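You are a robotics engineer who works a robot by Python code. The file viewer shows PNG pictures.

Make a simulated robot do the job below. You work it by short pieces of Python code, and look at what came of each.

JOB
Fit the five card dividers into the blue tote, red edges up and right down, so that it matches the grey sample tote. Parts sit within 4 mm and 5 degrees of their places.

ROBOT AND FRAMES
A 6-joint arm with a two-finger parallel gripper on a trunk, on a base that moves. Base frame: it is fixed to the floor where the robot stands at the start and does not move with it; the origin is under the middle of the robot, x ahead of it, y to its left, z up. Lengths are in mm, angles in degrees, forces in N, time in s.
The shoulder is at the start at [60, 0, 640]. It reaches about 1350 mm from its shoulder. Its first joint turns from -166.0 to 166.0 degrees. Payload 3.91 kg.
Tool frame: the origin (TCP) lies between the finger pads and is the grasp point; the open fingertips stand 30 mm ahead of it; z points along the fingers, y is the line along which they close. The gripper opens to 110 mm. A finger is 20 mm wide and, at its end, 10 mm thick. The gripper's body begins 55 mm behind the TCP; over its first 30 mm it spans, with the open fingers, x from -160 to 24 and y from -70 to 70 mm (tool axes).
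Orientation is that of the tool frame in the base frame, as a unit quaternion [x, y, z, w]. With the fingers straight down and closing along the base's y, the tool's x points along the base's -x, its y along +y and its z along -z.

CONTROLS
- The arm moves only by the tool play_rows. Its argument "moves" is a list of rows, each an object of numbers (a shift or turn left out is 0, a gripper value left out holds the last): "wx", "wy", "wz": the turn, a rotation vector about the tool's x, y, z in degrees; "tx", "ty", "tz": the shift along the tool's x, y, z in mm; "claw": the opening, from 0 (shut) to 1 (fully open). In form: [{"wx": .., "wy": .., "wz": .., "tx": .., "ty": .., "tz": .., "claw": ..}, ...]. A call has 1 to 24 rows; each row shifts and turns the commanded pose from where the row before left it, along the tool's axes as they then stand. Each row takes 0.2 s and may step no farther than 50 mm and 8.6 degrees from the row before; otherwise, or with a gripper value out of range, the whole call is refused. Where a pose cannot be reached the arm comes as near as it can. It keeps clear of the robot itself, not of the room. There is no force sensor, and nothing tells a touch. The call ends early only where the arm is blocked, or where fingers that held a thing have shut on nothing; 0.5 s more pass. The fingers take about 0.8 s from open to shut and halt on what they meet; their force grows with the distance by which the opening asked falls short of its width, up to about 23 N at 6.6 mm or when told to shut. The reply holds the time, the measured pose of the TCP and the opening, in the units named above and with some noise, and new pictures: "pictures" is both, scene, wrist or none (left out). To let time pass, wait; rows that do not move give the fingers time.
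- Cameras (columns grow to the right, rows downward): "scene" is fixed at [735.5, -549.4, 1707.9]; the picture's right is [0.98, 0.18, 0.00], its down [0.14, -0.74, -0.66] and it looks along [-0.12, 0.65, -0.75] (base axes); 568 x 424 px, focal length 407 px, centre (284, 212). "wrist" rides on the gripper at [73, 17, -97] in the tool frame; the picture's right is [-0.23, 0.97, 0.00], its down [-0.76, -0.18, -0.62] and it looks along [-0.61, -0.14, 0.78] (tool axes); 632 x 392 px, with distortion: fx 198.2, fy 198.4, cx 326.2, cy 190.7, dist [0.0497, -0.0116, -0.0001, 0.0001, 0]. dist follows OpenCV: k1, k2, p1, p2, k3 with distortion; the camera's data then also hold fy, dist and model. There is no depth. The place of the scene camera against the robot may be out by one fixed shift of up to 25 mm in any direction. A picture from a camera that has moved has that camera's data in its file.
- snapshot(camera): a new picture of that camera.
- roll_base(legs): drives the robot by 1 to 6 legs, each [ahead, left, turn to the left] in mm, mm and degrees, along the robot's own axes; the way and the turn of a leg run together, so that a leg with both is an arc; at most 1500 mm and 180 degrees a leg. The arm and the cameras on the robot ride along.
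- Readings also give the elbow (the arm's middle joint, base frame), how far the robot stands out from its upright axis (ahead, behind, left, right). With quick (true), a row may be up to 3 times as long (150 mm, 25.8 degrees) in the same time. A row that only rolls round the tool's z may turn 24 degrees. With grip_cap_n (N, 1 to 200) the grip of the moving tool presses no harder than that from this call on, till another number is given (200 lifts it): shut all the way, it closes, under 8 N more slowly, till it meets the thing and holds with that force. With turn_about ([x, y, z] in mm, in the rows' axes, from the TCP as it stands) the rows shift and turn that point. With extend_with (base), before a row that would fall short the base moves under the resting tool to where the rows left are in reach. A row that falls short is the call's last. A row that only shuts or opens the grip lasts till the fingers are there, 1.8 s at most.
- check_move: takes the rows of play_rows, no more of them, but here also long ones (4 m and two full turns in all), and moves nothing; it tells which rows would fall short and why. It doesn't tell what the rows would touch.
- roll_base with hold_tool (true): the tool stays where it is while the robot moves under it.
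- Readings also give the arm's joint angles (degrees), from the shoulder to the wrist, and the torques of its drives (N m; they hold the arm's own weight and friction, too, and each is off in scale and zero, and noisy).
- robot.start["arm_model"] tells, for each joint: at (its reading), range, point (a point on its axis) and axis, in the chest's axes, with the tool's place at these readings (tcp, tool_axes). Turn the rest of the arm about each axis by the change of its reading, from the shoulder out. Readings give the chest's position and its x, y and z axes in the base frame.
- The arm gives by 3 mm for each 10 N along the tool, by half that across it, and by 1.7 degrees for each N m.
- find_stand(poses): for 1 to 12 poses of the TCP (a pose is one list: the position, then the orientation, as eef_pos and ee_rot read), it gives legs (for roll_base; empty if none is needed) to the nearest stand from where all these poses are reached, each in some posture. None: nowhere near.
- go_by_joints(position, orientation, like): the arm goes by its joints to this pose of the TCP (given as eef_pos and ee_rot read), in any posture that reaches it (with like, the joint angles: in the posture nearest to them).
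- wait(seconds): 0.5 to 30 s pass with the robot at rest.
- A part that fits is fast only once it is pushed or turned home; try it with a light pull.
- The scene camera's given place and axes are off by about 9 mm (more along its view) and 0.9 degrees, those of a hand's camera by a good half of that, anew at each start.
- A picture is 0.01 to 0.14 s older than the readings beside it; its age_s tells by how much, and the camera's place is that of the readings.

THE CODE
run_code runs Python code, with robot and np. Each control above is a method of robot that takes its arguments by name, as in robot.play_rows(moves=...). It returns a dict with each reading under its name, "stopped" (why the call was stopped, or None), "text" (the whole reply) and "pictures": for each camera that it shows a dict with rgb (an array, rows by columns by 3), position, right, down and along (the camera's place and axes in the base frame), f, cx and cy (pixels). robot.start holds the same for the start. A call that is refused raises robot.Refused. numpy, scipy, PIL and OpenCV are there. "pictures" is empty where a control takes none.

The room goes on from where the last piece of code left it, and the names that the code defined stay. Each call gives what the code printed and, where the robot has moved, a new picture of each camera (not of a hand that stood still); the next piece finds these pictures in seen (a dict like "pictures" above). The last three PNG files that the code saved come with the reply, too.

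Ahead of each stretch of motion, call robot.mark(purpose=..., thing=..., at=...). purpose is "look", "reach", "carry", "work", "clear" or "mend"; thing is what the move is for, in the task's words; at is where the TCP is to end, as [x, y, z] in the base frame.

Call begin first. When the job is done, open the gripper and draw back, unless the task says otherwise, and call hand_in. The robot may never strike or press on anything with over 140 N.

Request:
begin()

```text
The code runs in /workdir/runs/start0.
clock: 0.0
eef_pos: [390.1, 448.4, 1214.7]
ee_rot: [-0.001, 1.0, -0.001, -0.002]
grip_width: 109.9
joint angles: [-53.7, -0.8, 0.0, 75.6, 0.0, 105.2, 53.6]
joint torques: [-2.6, -29.9, -0.34, -23.75, -0.92, 0.01, 0.3]
elbow: [79.8, 30.6, 1232.2]
robot x, y, heading: [1.8, 2.7, -0.3]
stands out: [553.0, 305.0, 518.0, 305.0]
chest position: [61.4, 1.6, 640.3]
chest axes: [[1.0, 0.0, -0.0021], [0.0, 1.0, -0.0015], [0.0021, 0.0015, 1.0]]
at 0 s; pictures: scene, wrist
```

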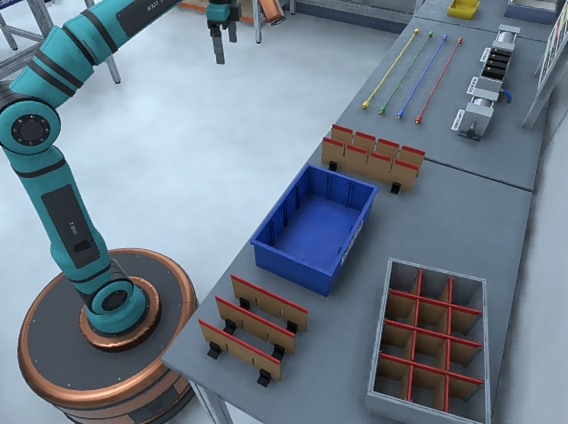

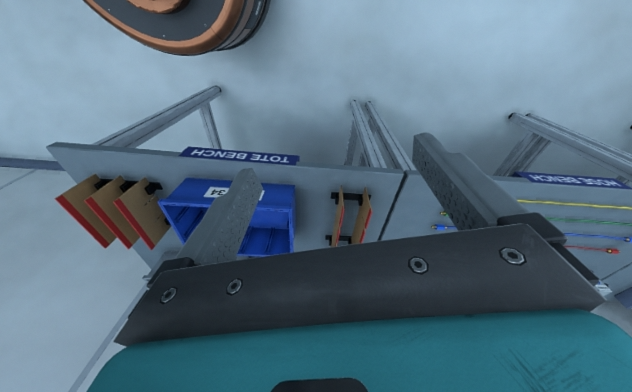

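```python
import cv2, json
from PIL import Image
s=robot.start
print({k:v for k,v in s.items() if k not in('pictures','text')})
for c,p in s['pictures'].items():
    print(c,{k:v for k,v in p.items() if k!='rgb'})
def crop(img,x0,y0,x1,y1,sc,name):
    im=Image.fromarray(np.asarray(img).astype(np.uint8)[y0:y1,x0:x1]).resize(((x1-x0)*sc,(y1-y0)*sc),Image.BICUBIC); im.save(name)
sc=s['pictures']['scene']['rgb']
crop(sc,180,250,330,400,7,'a.png')
crop(sc,240,110,440,310,5,'b.png')
crop(sc,350,245,510,424,6,'c.png')
```

```text
{'stopped': None, 'clock': 0.0, 'eef_pos': [390.1, 448.4, 1214.7], 'ee_rot': [-0.001, 1.0, -0.001, -0.002], 'grip_width': 109.9, 'joint angles': [-53.7, -0.8, 0.0, 75.6, 0.0, 105.2, 53.6], 'joint torques': [-2.6, -29.9, -0.34, -23.75, -0.92, 0.01, 0.3], 'elbow': [79.8, 30.6, 1232.2], 'robot x, y, heading': [1.8, 2.7, -0.3], 'stands out': [553.0, 305.0, 518.0, 305.0], 'chest position': [61.4, 1.6, 640.3], 'chest axes': [[1.0, 0.0, -0.0021], [0.0, 1.0, -0.0015], [0.0021, 0.0015, 1.0]], 'arm_model': {'at': [-53.66, -0.84, 0.0, 75.6, -0.03, 105.17, 53.65], 'range': [[-164.0, 164.0], [-84.0, 118.0], [0.0, 0.0], [2.0, 147.0], [-164.0, 164.0], [-115.0, 115.0], [-172.0, 172.0]], 'point': [[-1.0, -0.7, -149.4], [-1.3, -1.0, 0.6], [-3.2, -3.3, 178.5], [19.7, 28.4, 594.1], [112.4, 154.5, 685.2], [325.0, 443.6, 783.8], [325.2, 443.7, 713.8]], 'axis': [[0.0021, 0.0015, -1.0], [-0.8055, 0.5926, -0.0008], [0.0, 0.0, 0.0], [-0.8055, 0.5926, -0.0008], [0.5713, 0.7768, 0.2651], [-0.8054, 0.5928, -0.0013], [0.0032, 0.0021, -1.0]], 'slides': [False, False, False, False, False, False, False], 'tcp': [325.7, 444.0, 578.8], 'tool_axes': [[-1.0, 0.0, -0.0032], [0.0, 1.0, 0.0021], [0.0032, 0.0021, -1.0]]}}
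scene {'position': array([ 735.5, -549.4, 1707.9]), 'right': array([0.9831, 0.183 , 0.    ]), 'down': array([ 0.1373, -0.7379, -0.6608]), 'along': array([-0.1209,  0.6496, -0.7506]), 'f': 406.9, 'cx': 284.0, 'cy': 212.0, 'age_s': 0.134}
wrist {'position': array([ 318. ,  463.5, 1312.4]), 'right': array([ 2.267e-01,  9.739e-01, -3.000e-04]), 'down': array([ 0.7631, -0.1775,  0.6214]), 'along': array([ 0.6053, -0.1411, -0.7835]), 'f': 198.2, 'cx': 326.2, 'cy': 190.7, 'fy': 198.4, 'dist': array([ 0.0497, -0.0116, -0.0001,  0.0001,  0.    ]), 'model': 'radial', 'age_s': 0.128}
at 0 s; pictures: a.png, b.png, c.png
```

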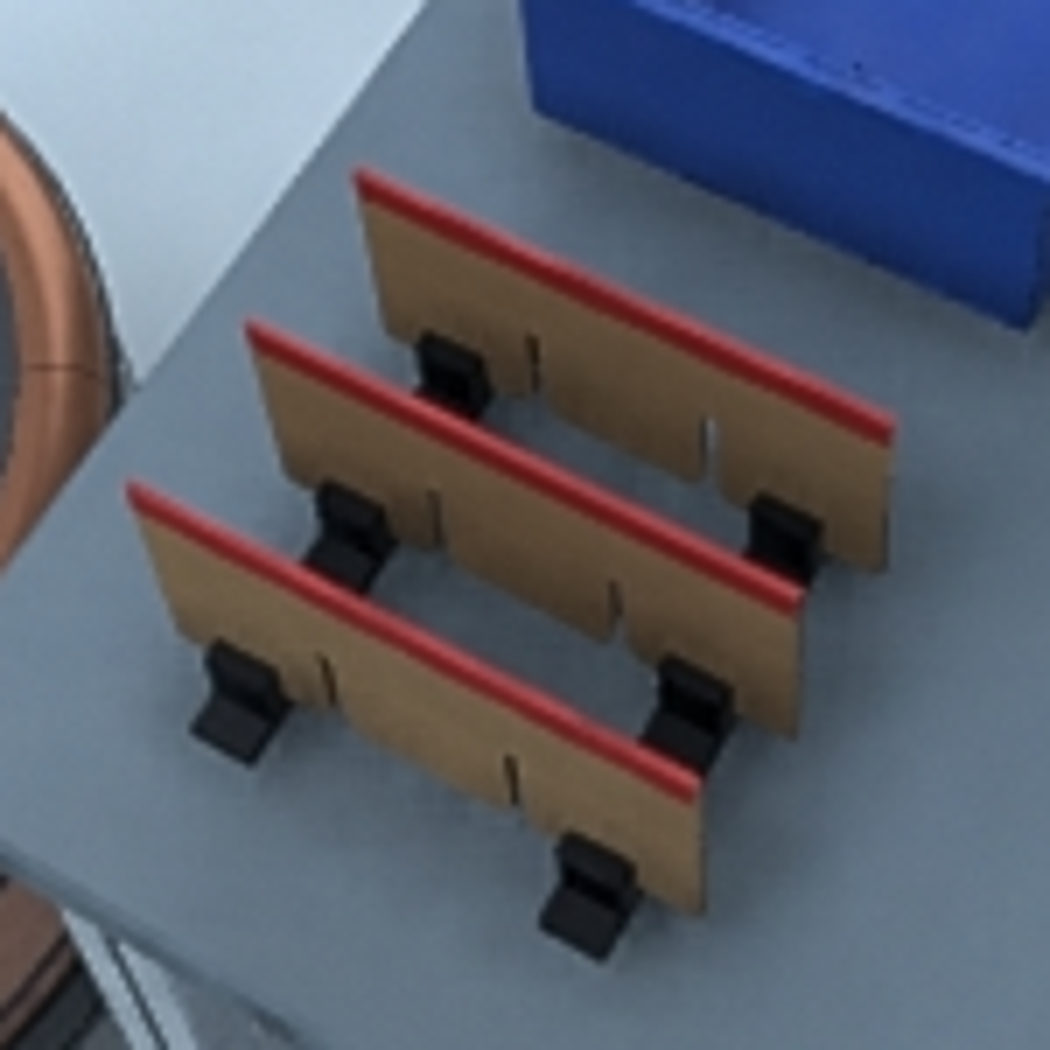

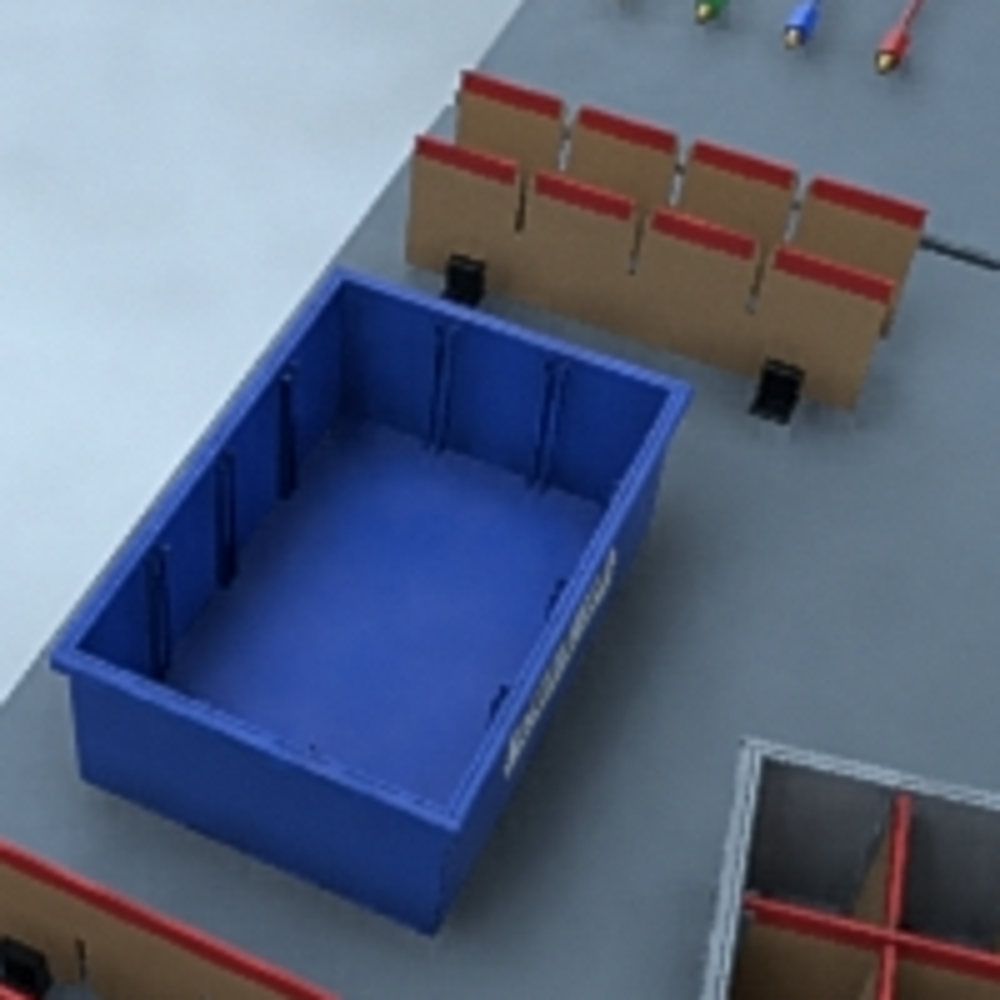

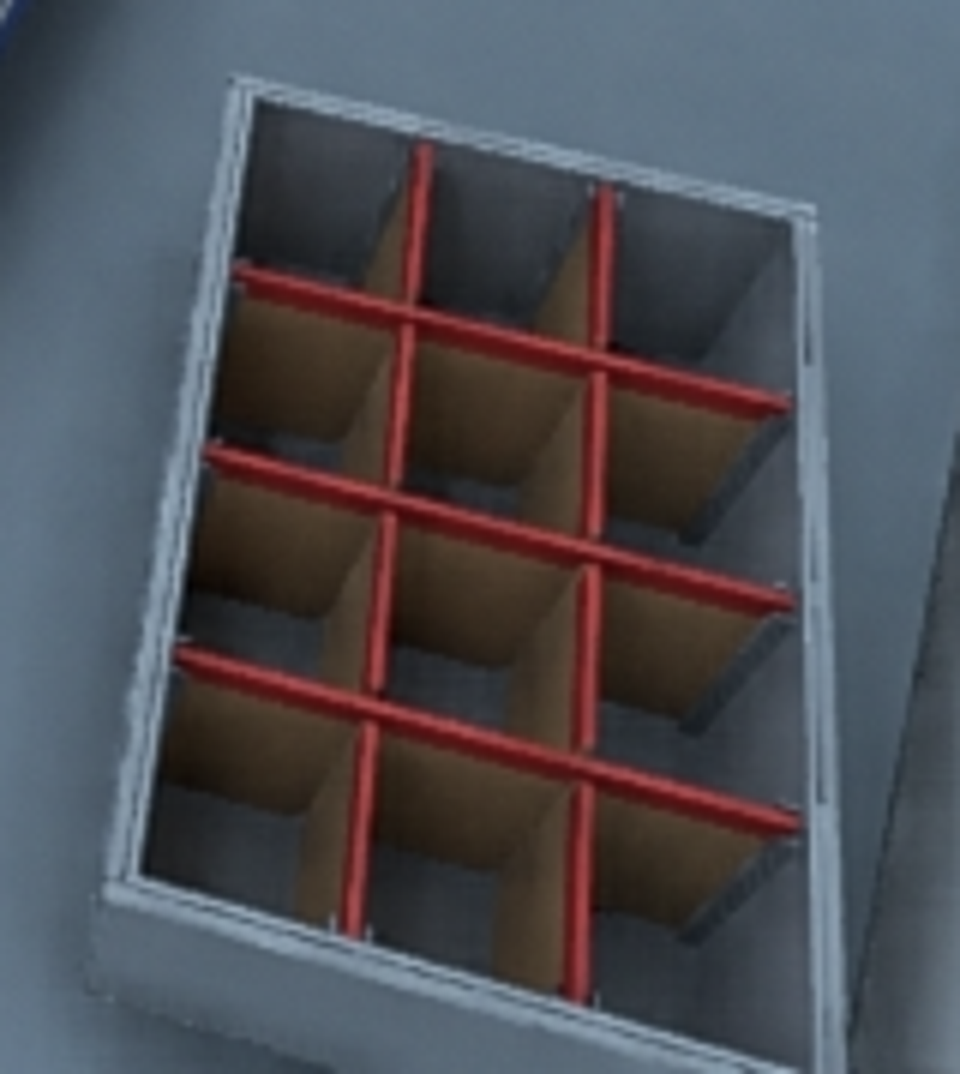

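```python
from scipy.spatial.transform import Rotation as Rot
from scipy.optimize import least_squares
def snap(cam,n=6):
    ims=[];ps=[];rs=[]
    for i in range(n):
        r=robot.snapshot(camera=cam); p=r['pictures'][cam]; ims.append(p['rgb'].astype(float)); ps.append(p); rs.append(r)
    p=dict(ps[-1]); p['rgb']=np.mean(ims,0)
    for k in('position','right','down','along'): p[k]=np.mean([q[k] for q in ps],0)
    p['reply']={k:v for k,v in rs[-1].items() if k!='pictures'}
    return p
S0=snap('scene',8); W0=snap('wrist',8)
print(W0['reply'])
print({k:v for k,v in W0.items() if k not in('rgb','reply')})
def crop(img,x0,y0,x1,y1,sc,name,gam=1.0,grid=True,pts=None,lines=None):
    a=np.clip(np.asarray(img,float),0,255)
    a=255*(a/255)**gam
    a=cv2.resize(a[y0:y1,x0:x1].astype(np.float32),((x1-x0)*sc,(y1-y0)*sc),interpolation=cv2.INTER_CUBIC)
    a=np.ascontiguousarray(np.clip(a,0,255).astype(np.uint8))
    f=lambda u,v:(int(round(((u-x0+0.5)*sc-0.5)*16)),int(round(((v-y0+0.5)*sc-0.5)*16)))
    if grid:
        st=10 if sc>=5 else 20
        for x in range((x0//st+1)*st,x1,st):
            X=int((x-x0+0.5)*sc); cv2.line(a,(X,0),(X,8),(255,255,0),1); cv2.putText(a,str(x),(X-12,20),0,0.4,(255,255,0),1)
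        for y in range((y0//st+1)*st,y1,st):
            Y=int((y-y0+0.5)*sc); cv2.line(a,(0,Y),(8,Y),(255,255,0),1); cv2.putText(a,str(y),(10,Y+4),0,0.4,(255,255,0),1)
    if pts is not None:
        for u,v in pts:
            if abs(u)<3000 and abs(v)<3000: cv2.circle(a,f(u,v),40,(0,255,0),1,cv2.LINE_AA,4)
    if lines is not None:
        for L in lines:
            for p,q in zip(L[:-1],L[1:]):
                if np.abs([p,q]).max()<3000: cv2.line(a,f(*p),f(*q),(0,255,0),1,cv2.LINE_AA,4)
    Image.fromarray(a).save(name)
crop(W0['rgb'],40,130,200,270,7,'a.png',0.8)
crop(W0['rgb'],240,150,400,270,7,'b.png',0.8)
crop(S0['rgb'],240,155,390,305,7,'c.png',0.7)
```

```text
{'stopped': None, 'text': 'taken', 'taken': ''}
{'position': array([ 318. ,  463.5, 1312.4]), 'right': array([ 2.267e-01,  9.739e-01, -3.000e-04]), 'down': array([ 0.7631, -0.1775,  0.6214]), 'along': array([ 0.6053, -0.1411, -0.7835]), 'f': 198.2, 'cx': 326.2, 'cy': 190.7, 'fy': 198.4, 'dist': array([ 0.0497, -0.0116, -0.0001,  0.0001,  0.    ]), 'model': 'radial', 'age_s': 0.128}
at 0 s; pictures: a.png, b.png, c.png
```

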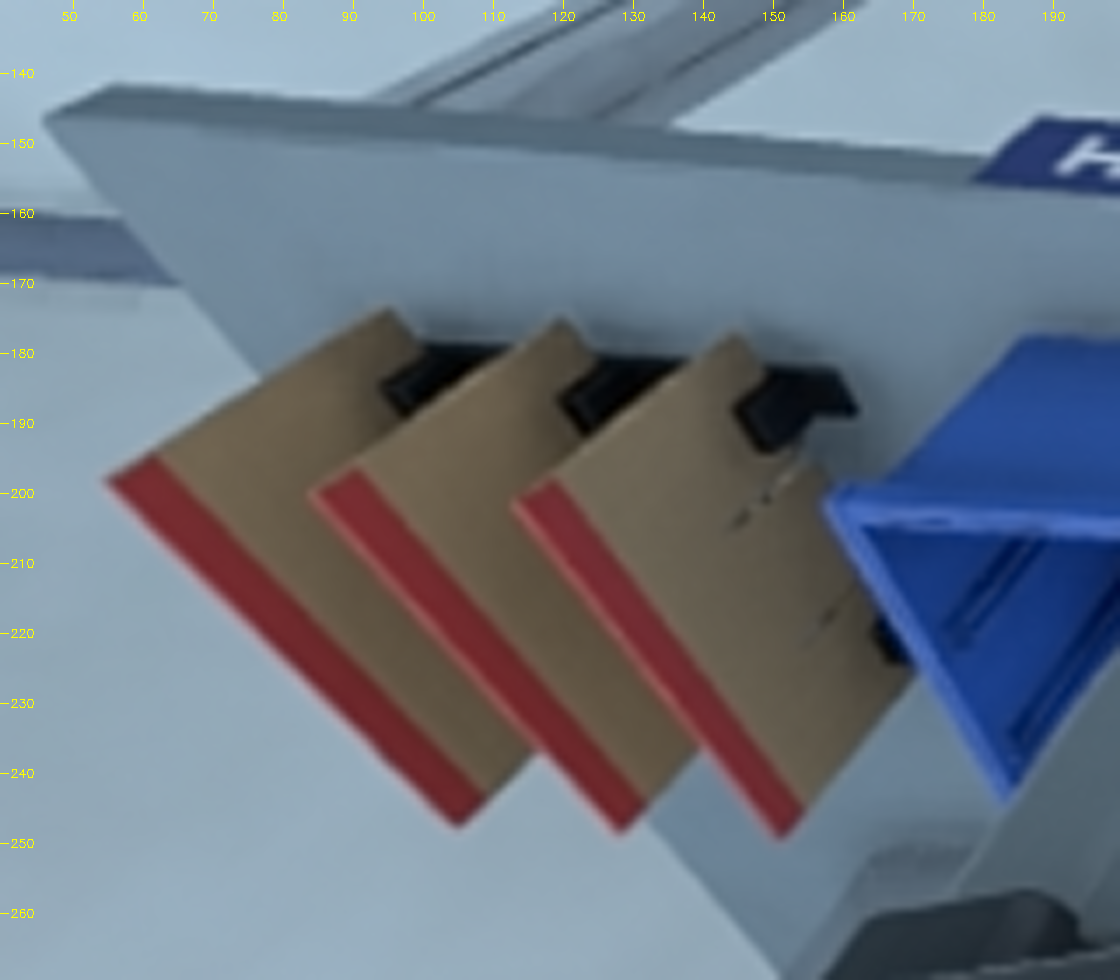

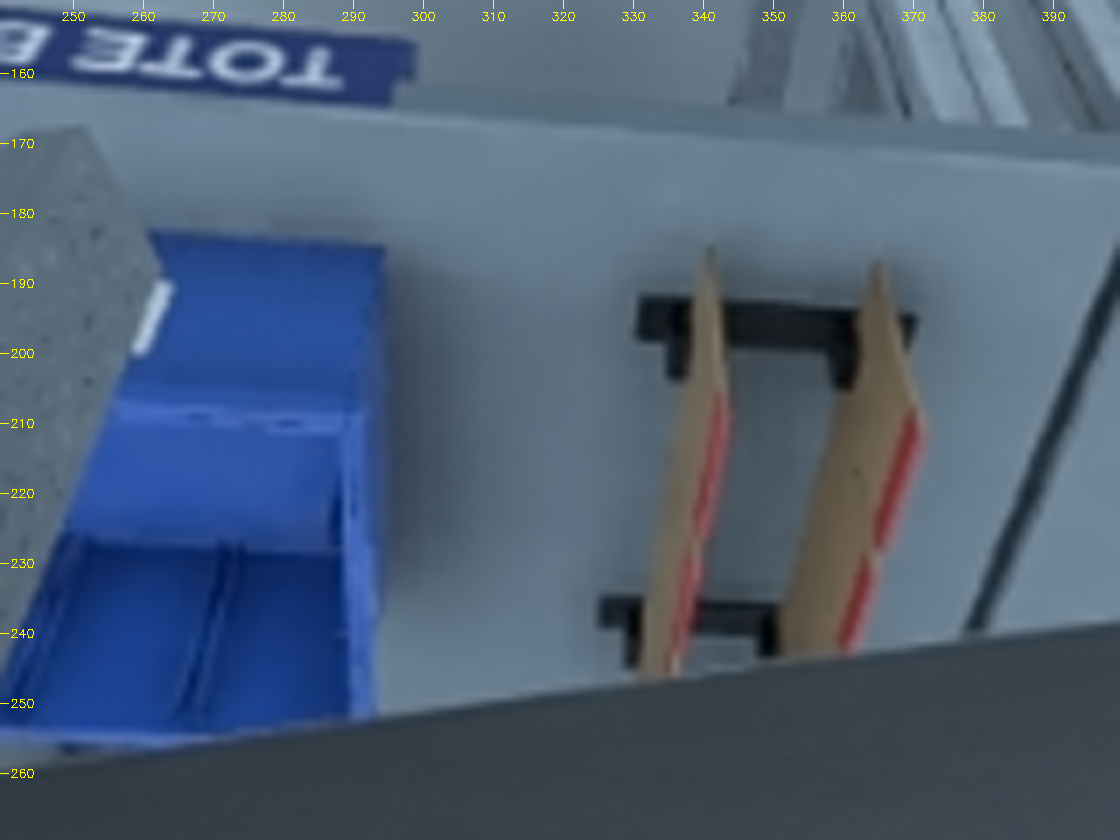

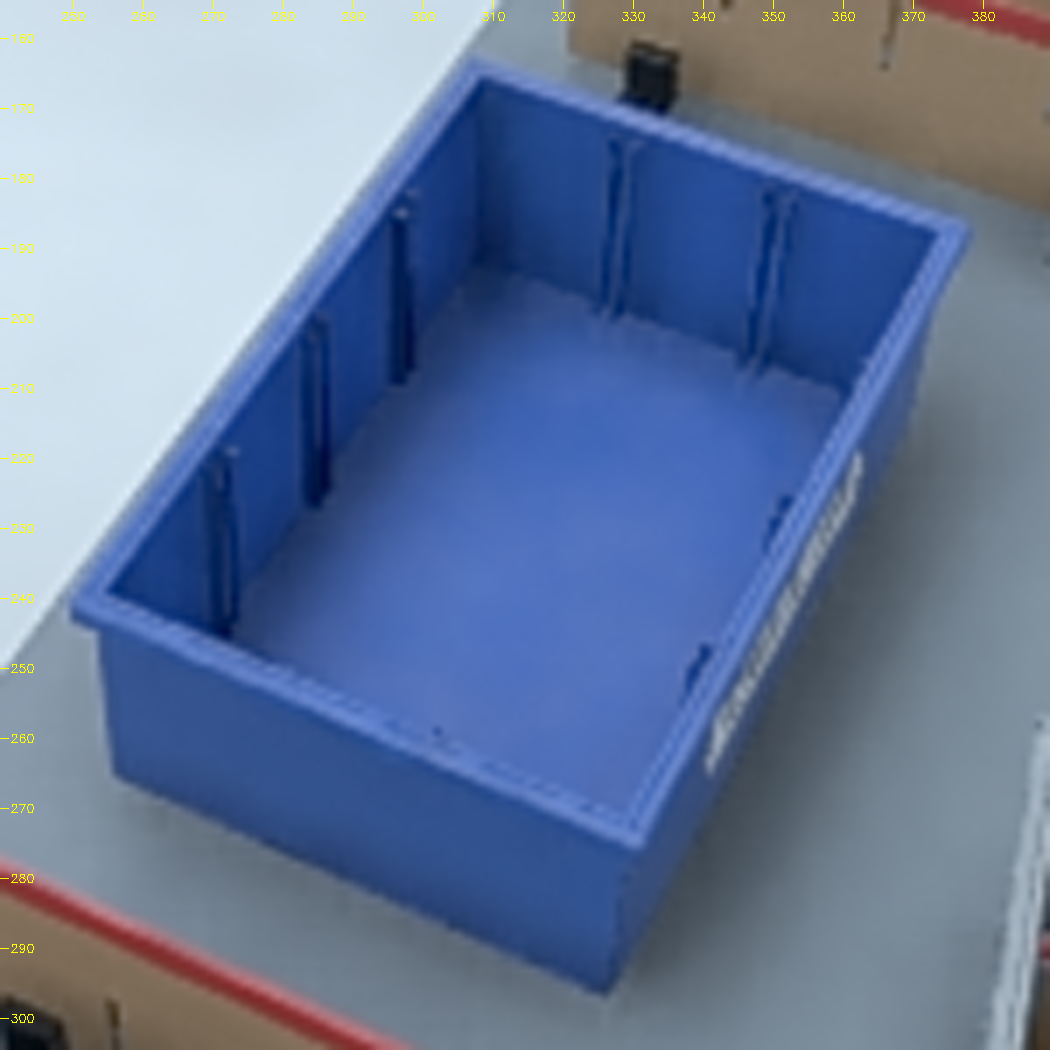

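```python
def camR(p): 
    R=np.stack([p['right'],p['down'],p['along']],1); u,_,vt=np.linalg.svd(R); return u@vt
def Kmat(p): return np.array([[p['f'],0,p['cx']],[0,p.get('fy',p['f']),p['cy']],[0,0,1.]])
def ray(p,uv):
    n=cv2.undistortPointsIter(np.array([[uv]],float),Kmat(p),np.array(p.get('dist',np.zeros(5)),float),None,None,(3,100,1e-9))[0,0]
    d=camR(p)@np.array([n[0],n[1],1]); return np.array(p['position'],float),d/np.linalg.norm(d)
def proj(p,P):
    P=np.atleast_2d(P); c=(P-p['position'])@camR(p)
    x=c[:,0]/c[:,2]; y=c[:,1]/c[:,2]
    k1,k2,p1,p2,k3=p.get('dist',np.zeros(5)); r2=x*x+y*y
    rad=1+k1*r2+k2*r2*r2+k3*r2**3
    xd=x*rad+2*p1*x*y+p2*(r2+2*x*x); yd=y*rad+p1*(r2+2*y*y)+2*p2*x*y
    o=np.stack([p['f']*xd+p['cx'],p.get('fy',p['f'])*yd+p['cy']],1)
    o[(c[:,2]<=1)|(r2>5.0)]=1e4
    return o
def tri(obs):
    A=np.zeros((3,3));b=np.zeros(3);rs=[ray(p,uv) for p,uv in obs]
    for o,d in rs:
        M=np.eye(3)-np.outer(d,d);A+=M;b+=M@o
    X=np.linalg.solve(A,b)
    return X,[np.linalg.norm(np.cross(X-o,d)) for o,d in rs]
def onz(p,uv,z):
    o,d=ray(p,uv); return o+d*(z-o[2])/d[2]
def cp(x0,y0,sc): return lambda X,Y:(x0+(X+.5)/sc-.5,y0+(Y+.5)/sc-.5)
np.set_printoptions(precision=2,suppress=True,linewidth=150)
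sa=cp(180,250,7); sb=cp(240,110,5); sc_=cp(240,155,7); wa=cp(40,130,7); wb=cp(240,150,7)
pairs={'s3n':(sa(357,170),wa(512,503)),'s3f':(sa(895,415),wa(780,842)),'s2n':(sa(248,320),wa(308,492)),'s2f':(sa(803,590),wa(620,836)),
's1n':(sa(128,482),wa(105,482)),'s1f':(sa(700,775),wa(457,828)),'s3b':(sa(385,333),wa(737,330)),'s2b':(sa(287,475),wa(563,317)),'s1b':(sa(182,635),wa(388,308)),
'tNR':(sc_(70,603),wa(822,503)),'tFR':(sc_(642,842),wa(1005,803)),'tNRb':(sc_(115,773),wa(1022,338)),'tNL':(sc_(473,57),wb(362,412)),'tab':((162,360),wa(45,120)),
'l1n':(sb(417,136),wb(724,412)),'l2n':(sb(463,70),wb(921,425)),'l1b':(sb(407,263),wb(710,248)),'l1s':(sb(518,161),wb(703,540)),'l2s':(sb(563,97),wb(882,550))}
for k,(a,b) in pairs.items():
    X,e=tri([(S0,a),(W0,b)]); print(k,X,np.array(e))
```

```text
s3n [523.7  -94.25 949.08] [7.94 7.94]
s3f [ 703.1  -149.38  951.44] [6.92 6.92]
s2n [ 505.05 -151.4   949.38] [8.5 8.5]
s2f [ 684.82 -207.25  951.  ] [7.65 7.65]
s1n [ 486.53 -208.28  949.7 ] [8.39 8.39]
s1f [ 665.47 -263.71  950.72] [8.48 8.48]
s3b [523.47 -93.6  846.59] [7.42 7.42]
s2b [ 504.53 -150.51  847.19] [8.54 8.54]
s1b [ 487.   -209.14  847.21] [8.96 8.96]
tNR [544.99   1.71 949.42] [6.14 6.14]
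tFR [730.57 -61.14 940.56] [20.93 20.93]
tNRb [552.55   6.25 843.58] [7.32 7.32]
tNL [640.51 299.15 945.89] [3.16 3.16]
tab [ 401.52 -264.44  836.35] [12. 12.]
l1n [671.18 426.42 943.16] [1.59 1.59]
l2n [691.86 495.39 944.36] [0.91 0.91]
l1b [671.96 427.05 842.11] [1.56 1.56]
l1s [732.47 406.96 948.36] [1.89 1.89]
l2s [754.23 474.26 947.63] [1.48 1.48]
at 0 s; pictures: none, as the robot has not moved
```

```python
def Rtool(yaw):
    c,s=np.cos(np.radians(yaw)),np.sin(np.radians(yaw))
    return np.array([[-c,-s,0],[-s,c,0],[0,0,-1.]]).T
CMD={'p':np.array(robot.start['eef_pos'],float),'R':Rot.from_quat(robot.start['ee_rot']).as_matrix(),'claw':1.0}
LOG=[]
def yaw_of(R): return np.degrees(np.arctan2(-R[1,0],-R[0,0]))
def rows_for(poses):
    p,R=CMD['p'].copy(),CMD['R'].copy(); rows=[]
    for q,Q,c in poses:
        t=R.T@(q-p); w=np.degrees(Rot.from_matrix(R.T@Q).as_rotvec())
        row=dict(tx=float(t[0]),ty=float(t[1]),tz=float(t[2]),wx=float(w[0]),wy=float(w[1]),wz=float(w[2]))
        if c is not None: row['claw']=float(c)
        rows.append(row); p,R=q,Q
    return rows
def report(r):
    Rm=Rot.from_quat(r['ee_rot']).as_matrix()
    print('t',r['clock'],'stop',r['stopped'],'pos',r['eef_pos'],'d',np.array(r['eef_pos'])-CMD['p'],'drot',np.degrees(Rot.from_matrix(Rm@CMD['R'].T).as_rotvec()),'yaw %.2f'%yaw_of(Rm),'grip',r['grip_width'])
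    print('   J',r['joint angles'],'T',r['joint torques'])
def play(poses,**kw):
    rows=rows_for(poses)
    r=robot.play_rows(moves=rows,**kw)
    CMD['p'],CMD['R']=np.array(poses[-1][0],float),poses[-1][1].copy()
    for _,_,c in poses:
        if c is not None: CMD['claw']=c
    LOG.append((dict(CMD),{k:v for k,v in r.items() if k!='pictures'})); report(r)
    return r
def line(p,R=None,claw=None,step=42,astep=7.5,n=None,ease=True):
    p=np.array(p,float); p0,R0=CMD['p'],CMD['R']; R=R0 if R is None else R
    w=Rot.from_matrix(R0.T@R).as_rotvec()
    k=1.25 if ease else 1
    if n is None: n=int(max(1,np.ceil(k*np.linalg.norm(p-p0)/step),np.ceil(k*np.degrees(np.linalg.norm(w))/astep)))
    out=[]
    for i in range(1,n+1):
        t=i/n; s=0.5*t+0.5*(3*t*t-2*t**3) if ease else t
        out.append((p0+s*(p-p0),R0@Rot.from_rotvec(w*s).as_matrix(),claw))
    return out
BA=-17.5
ea=np.array([np.cos(np.radians(BA)),np.sin(np.radians(BA)),0]); eb=np.array([-ea[1],ea[0],0]); ez=np.array([0,0,1.])
ab=lambda a,b,z:a*ea+b*eb+z*ez
toab=lambda P:np.array([P@ea,P@eb,P[2]])
V={}
def view(name,n=4):
    W=snap('wrist',n); W['read']=LOG[-1][1]; W['cmd']=dict(CMD); V[name]=W; return W
W0['read']={k:v for k,v in robot.start.items() if k!='pictures'}; W0['cmd']=dict(CMD); V['0']=W0
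print(Rtool(0),CMD['R'])
tgt=ab(420,573,1185)
robot.mark(purpose='reach',thing='first long card divider',at=[float(x) for x in ab(657,608,938)])
r=play(line(tgt,Rtool(-9),claw=40/110))
W=view('1')
print(r['text'])
print({k:v for k,v in W.items() if k in('position','right','down','along')})
crop(W['rgb'],0,0,632,300,3,'a.png',0.8)
```

```text
[[-1. -0.  0.]
 [-0.  1.  0.]
 [ 0.  0. -1.]] [[-1. -0. -0.]
 [-0.  1. -0.]
 [ 0. -0. -1.]]
t 2.5 stop None pos [571.3, 417.6, 1188.2] d [-1.57 -2.58  3.2 ] drot [ 0.21 -0.25 -0.06] yaw -9.06 grip 40.4
   J [-39.3, 8.7, 0.0, 67.4, 0.0, 103.4, 48.4] T [-2.51, -42.03, -0.13, -23.65, -0.91, -0.02, 0.3]
clock: 2.5
eef_pos: [571.3, 417.6, 1188.2]
ee_rot: [0.079, 0.997, 0.002, 0.002]
grip_width: 40.4
joint angles: [-39.3, 8.7, 0.0, 67.4, 0.0, 103.4, 48.4]
joint torques: [-2.51, -42.03, -0.13, -23.65, -0.91, -0.02, 0.3]
elbow: [164.6, 85.5, 1219.2]
joints allow a turn about the tool's z of: [110.0, -200.0]
robot x, y, heading: [1.8, 2.7, -0.3]
stands out: [732.0, 305.0, 483.0, 305.0]
chest position: [62.2, 0.4, 639.6]
chest axes: [[1.0, 0.0, -0.003], [0.0, 1.0, -0.0016], [0.003, 0.0016, 1.0]]
{'position': array([ 501.8,  444.9, 1284.8]), 'right': array([0.38, 0.93, 0.  ]), 'down': array([ 0.72, -0.3 ,  0.63]), 'along': array([ 0.58, -0.23, -0.78])}
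at 3 s; pictures: scene, wrist, a.png
```

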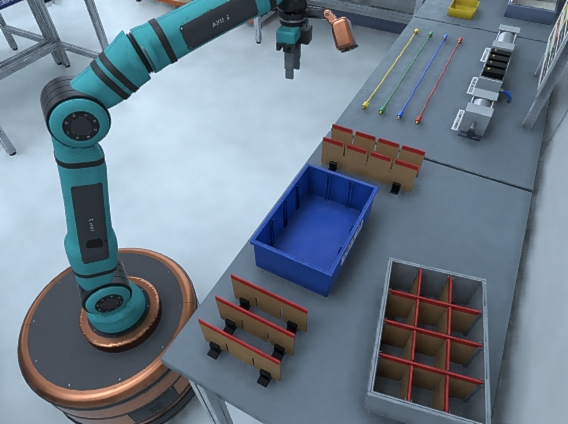

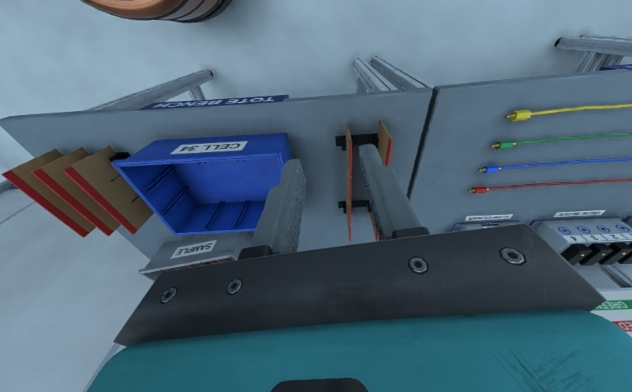

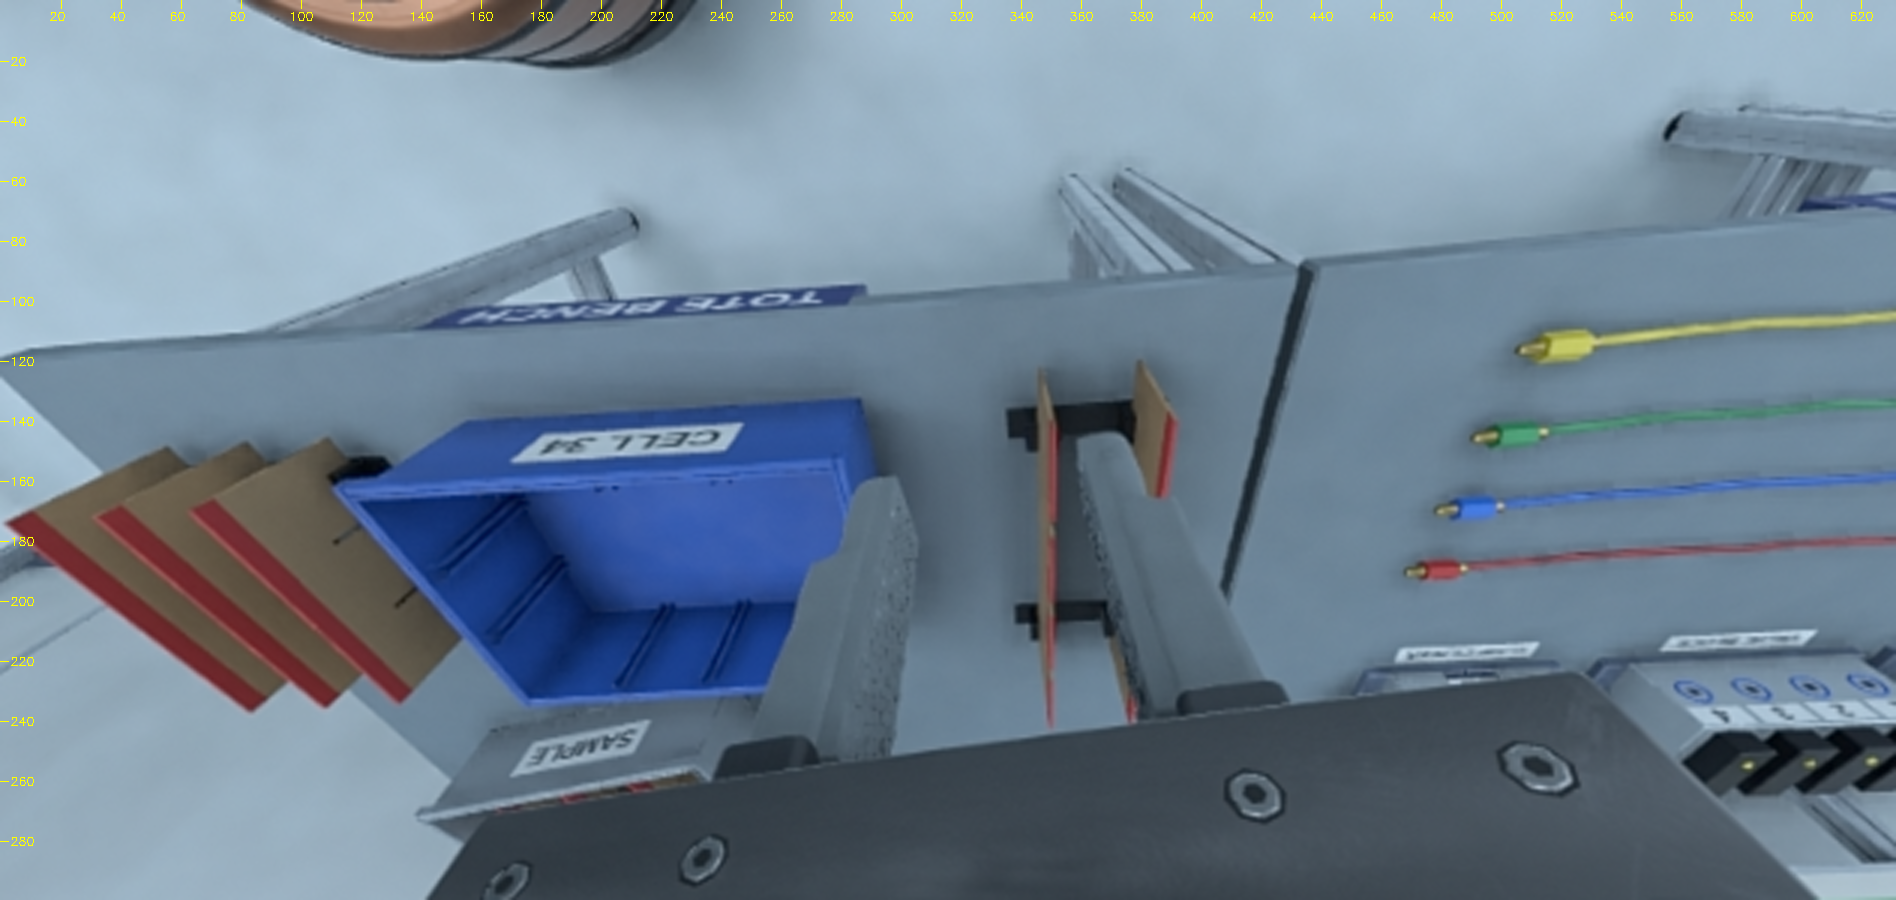

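```python
print(robot.check_move(moves=[dict(tx=0)]))
print(robot.check_move(moves=[dict(tx=-1500)]))
np.set_printoptions(precision=3,suppress=True,linewidth=150)
am=robot.start['arm_model']
def fk(r):
    q=np.array(r['joint angles'])-np.array(am['at'])
    p=np.array(am['tcp'],float); R=np.array(am['tool_axes']).T
    for i in range(6,-1,-1):
        ax=np.array(am['axis'][i]); 
        if np.linalg.norm(ax)==0: continue
        Q=Rot.from_rotvec(ax/np.linalg.norm(ax)*np.radians(q[i])).as_matrix(); o=np.array(am['point'][i])
        p=o+Q@(p-o); R=Q@R
    C=np.array(r['chest axes']).T
    return np.array(r['chest position'])+C@p, C@R
for k,W in V.items():
    r=W['read']; Rm=Rot.from_quat(r['ee_rot']).as_matrix()
    print(k,Rm.T@(W['position']-r['eef_pos'])); print(Rm.T@camR(W))
    p,R=fk(r); print('fk',p-r['eef_pos'],np.degrees(Rot.from_matrix(R@Rm.T).as_rotvec()))
for i in range(3):
    p=robot.snapshot(camera='wrist')['pictures']['wrist']; print(p['position'],p['right'].tolist(),p['age_s'],np.std(p['rgb']-W['rgb']))
```

```text
{'stopped': None, 'text': 'every row is in reach', 'every row is in reach': '', 'pictures': {}}
{'stopped': None, 'text': 'would fall short: row 1 (row 1: joint 5 at its end (1 is at the shoulder); short by 1268.0 mm and 0.0 degrees; no clear posture reaches the last pose from here; with extend_with the robot looks for a place from which the rows are in reach)', 'would fall short': 'row 1 (row 1: joint 5 at its end (1 is at the shoulder); short by 1268.0 mm and 0.0 degrees; no clear posture reaches the last pose from here; with extend_with the robot looks for a place from which the rows are in reach)', 'pictures': {}}
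0 [ 72.46   15.049 -97.441]
[[-0.229 -0.76  -0.608]
 [ 0.974 -0.18  -0.141]
 [-0.003 -0.624  0.781]]
fk [-2.005 -1.403  2.663] [ 0.11  -0.227 -0.017]
1 [ 72.577  16.43  -96.797]
[[-0.227 -0.762 -0.607]
 [ 0.974 -0.176 -0.143]
 [ 0.002 -0.624  0.782]]
fk [-1.247 -1.886  1.811] [ 0.096 -0.086 -0.041]
[ 501.8  444.9 1284.8] [0.3773, 0.926, 0.0028] 0.127 2.0764211994853454
[ 501.8  444.9 1284.8] [0.3773, 0.926, 0.0028] 0.127 2.771323831490517
[ 501.8  444.9 1284.8] [0.3773, 0.926, 0.0028] 0.127 3.968081619913842
at 3 s; pictures: scene, wrist
```

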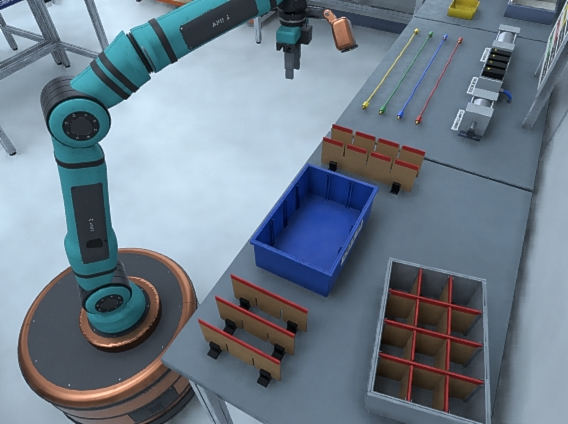

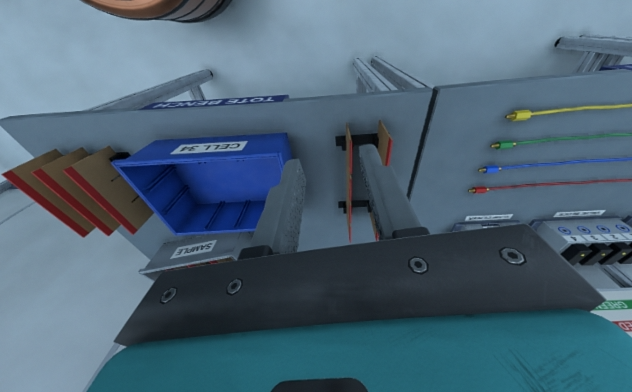

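```python
az=np.radians(13.1); tl=np.arcsin(0.623)
HE_R=np.array([[-np.sin(az),np.cos(az),0],[-np.cos(tl)*np.cos(az),-np.cos(tl)*np.sin(az),-np.sin(tl)],[-np.sin(tl)*np.cos(az),-np.sin(tl)*np.sin(az),np.cos(tl)]]).T
HE_p=np.array([73.,17,-97])
def tool_of(W):
    R=camR(W)@HE_R.T; return np.array(W['position'])-R@HE_p,R
p0,R0=tool_of(W0); R0=Rtool(0)
c0=W0['cmd']; dp=c0['R'].T@(CMD['p']-c0['p']); dR=c0['R'].T@CMD['R']
CMD['p']=p0+R0@dp; CMD['R']=R0@dR
def view(name,n=5):
    W=snap('wrist',n); W['read']=LOG[-1][1]; W['cmd']=dict(CMD); V[name]=W
    p,R=tool_of(W); print('view',name,'tool',p,'ab',toab(p),'err ab',toab(p-CMD['p']),'rot err ab',toab(np.degrees(Rot.from_matrix(R@CMD['R'].T).as_rotvec())),'yaw %.2f'%yaw_of(R))
    return W
np.set_printoptions(precision=2,suppress=True,linewidth=150)
view('1')
r=play(line(ab(555,595,1100),Rtool(-15.5)))
W=view('2')
crop(W['rgb'],0,0,632,300,3,'a.png',0.8)
```

```text
view 1 tool [ 571.61  416.73 1188.05] ab [ 419.84  569.33 1188.05] err ab [-1.55 -1.81  1.83] rot err ab [-0.03 -0.02  0.04] yaw -9.07
t 4.0 stop None pos [706.9, 400.8, 1101.6] d [-1.33  0.23  1.6 ] drot [ 0.24  0.08 -0.01] yaw -15.51 grip 40.4
   J [-31.8, 17.1, 0.0, 65.4, 0.2, 97.1, 47.2] T [-2.7, -54.37, -0.29, -24.95, -0.96, -0.05, 0.28]
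view 2 tool [ 706.77  399.51 1101.82] ab [ 553.92  593.55 1101.82] err ab [-1.08 -1.45  1.82] rot err ab [0.29 0.08 0.25] yaw -15.25
at 4 s; pictures: scene, wrist, a.png
```

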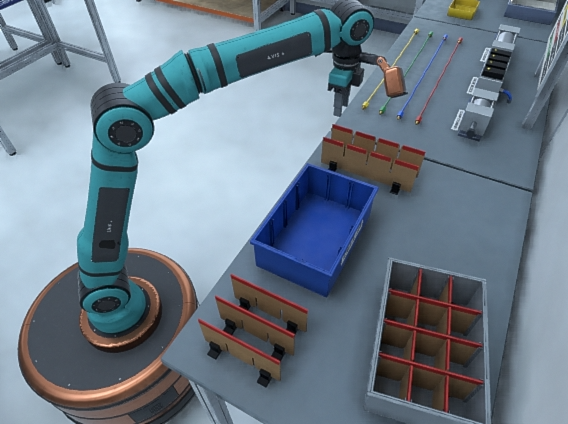

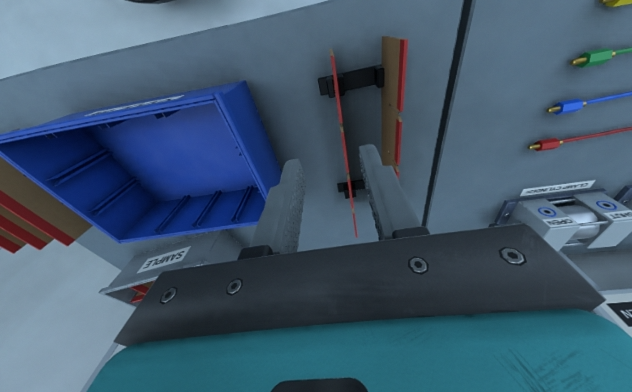

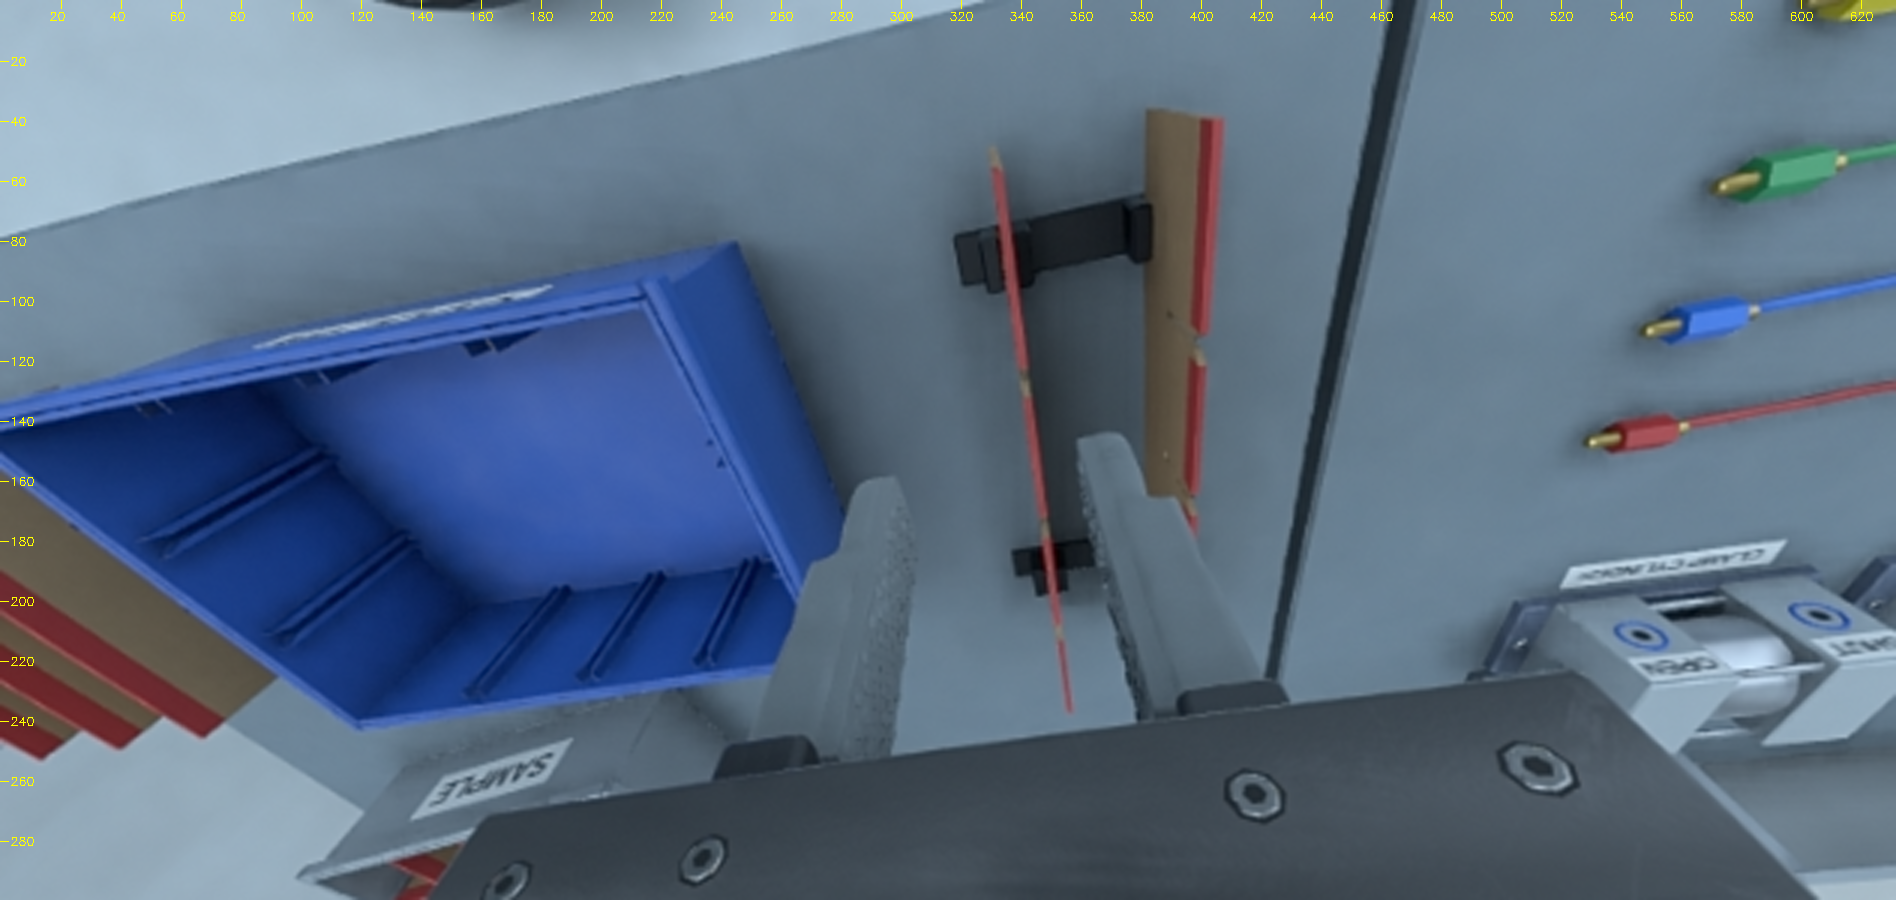

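```python
crop(V['2']['rgb'],0,70,290,260,6,'a.png',0.6)
crop(V['2']['rgb'],260,20,430,250,6,'b.png',0.8)
crop(V['1']['rgb'],0,110,300,250,6,'c.png',0.6)
```

```text
at 4 s; pictures: a.png, b.png, c.png
```

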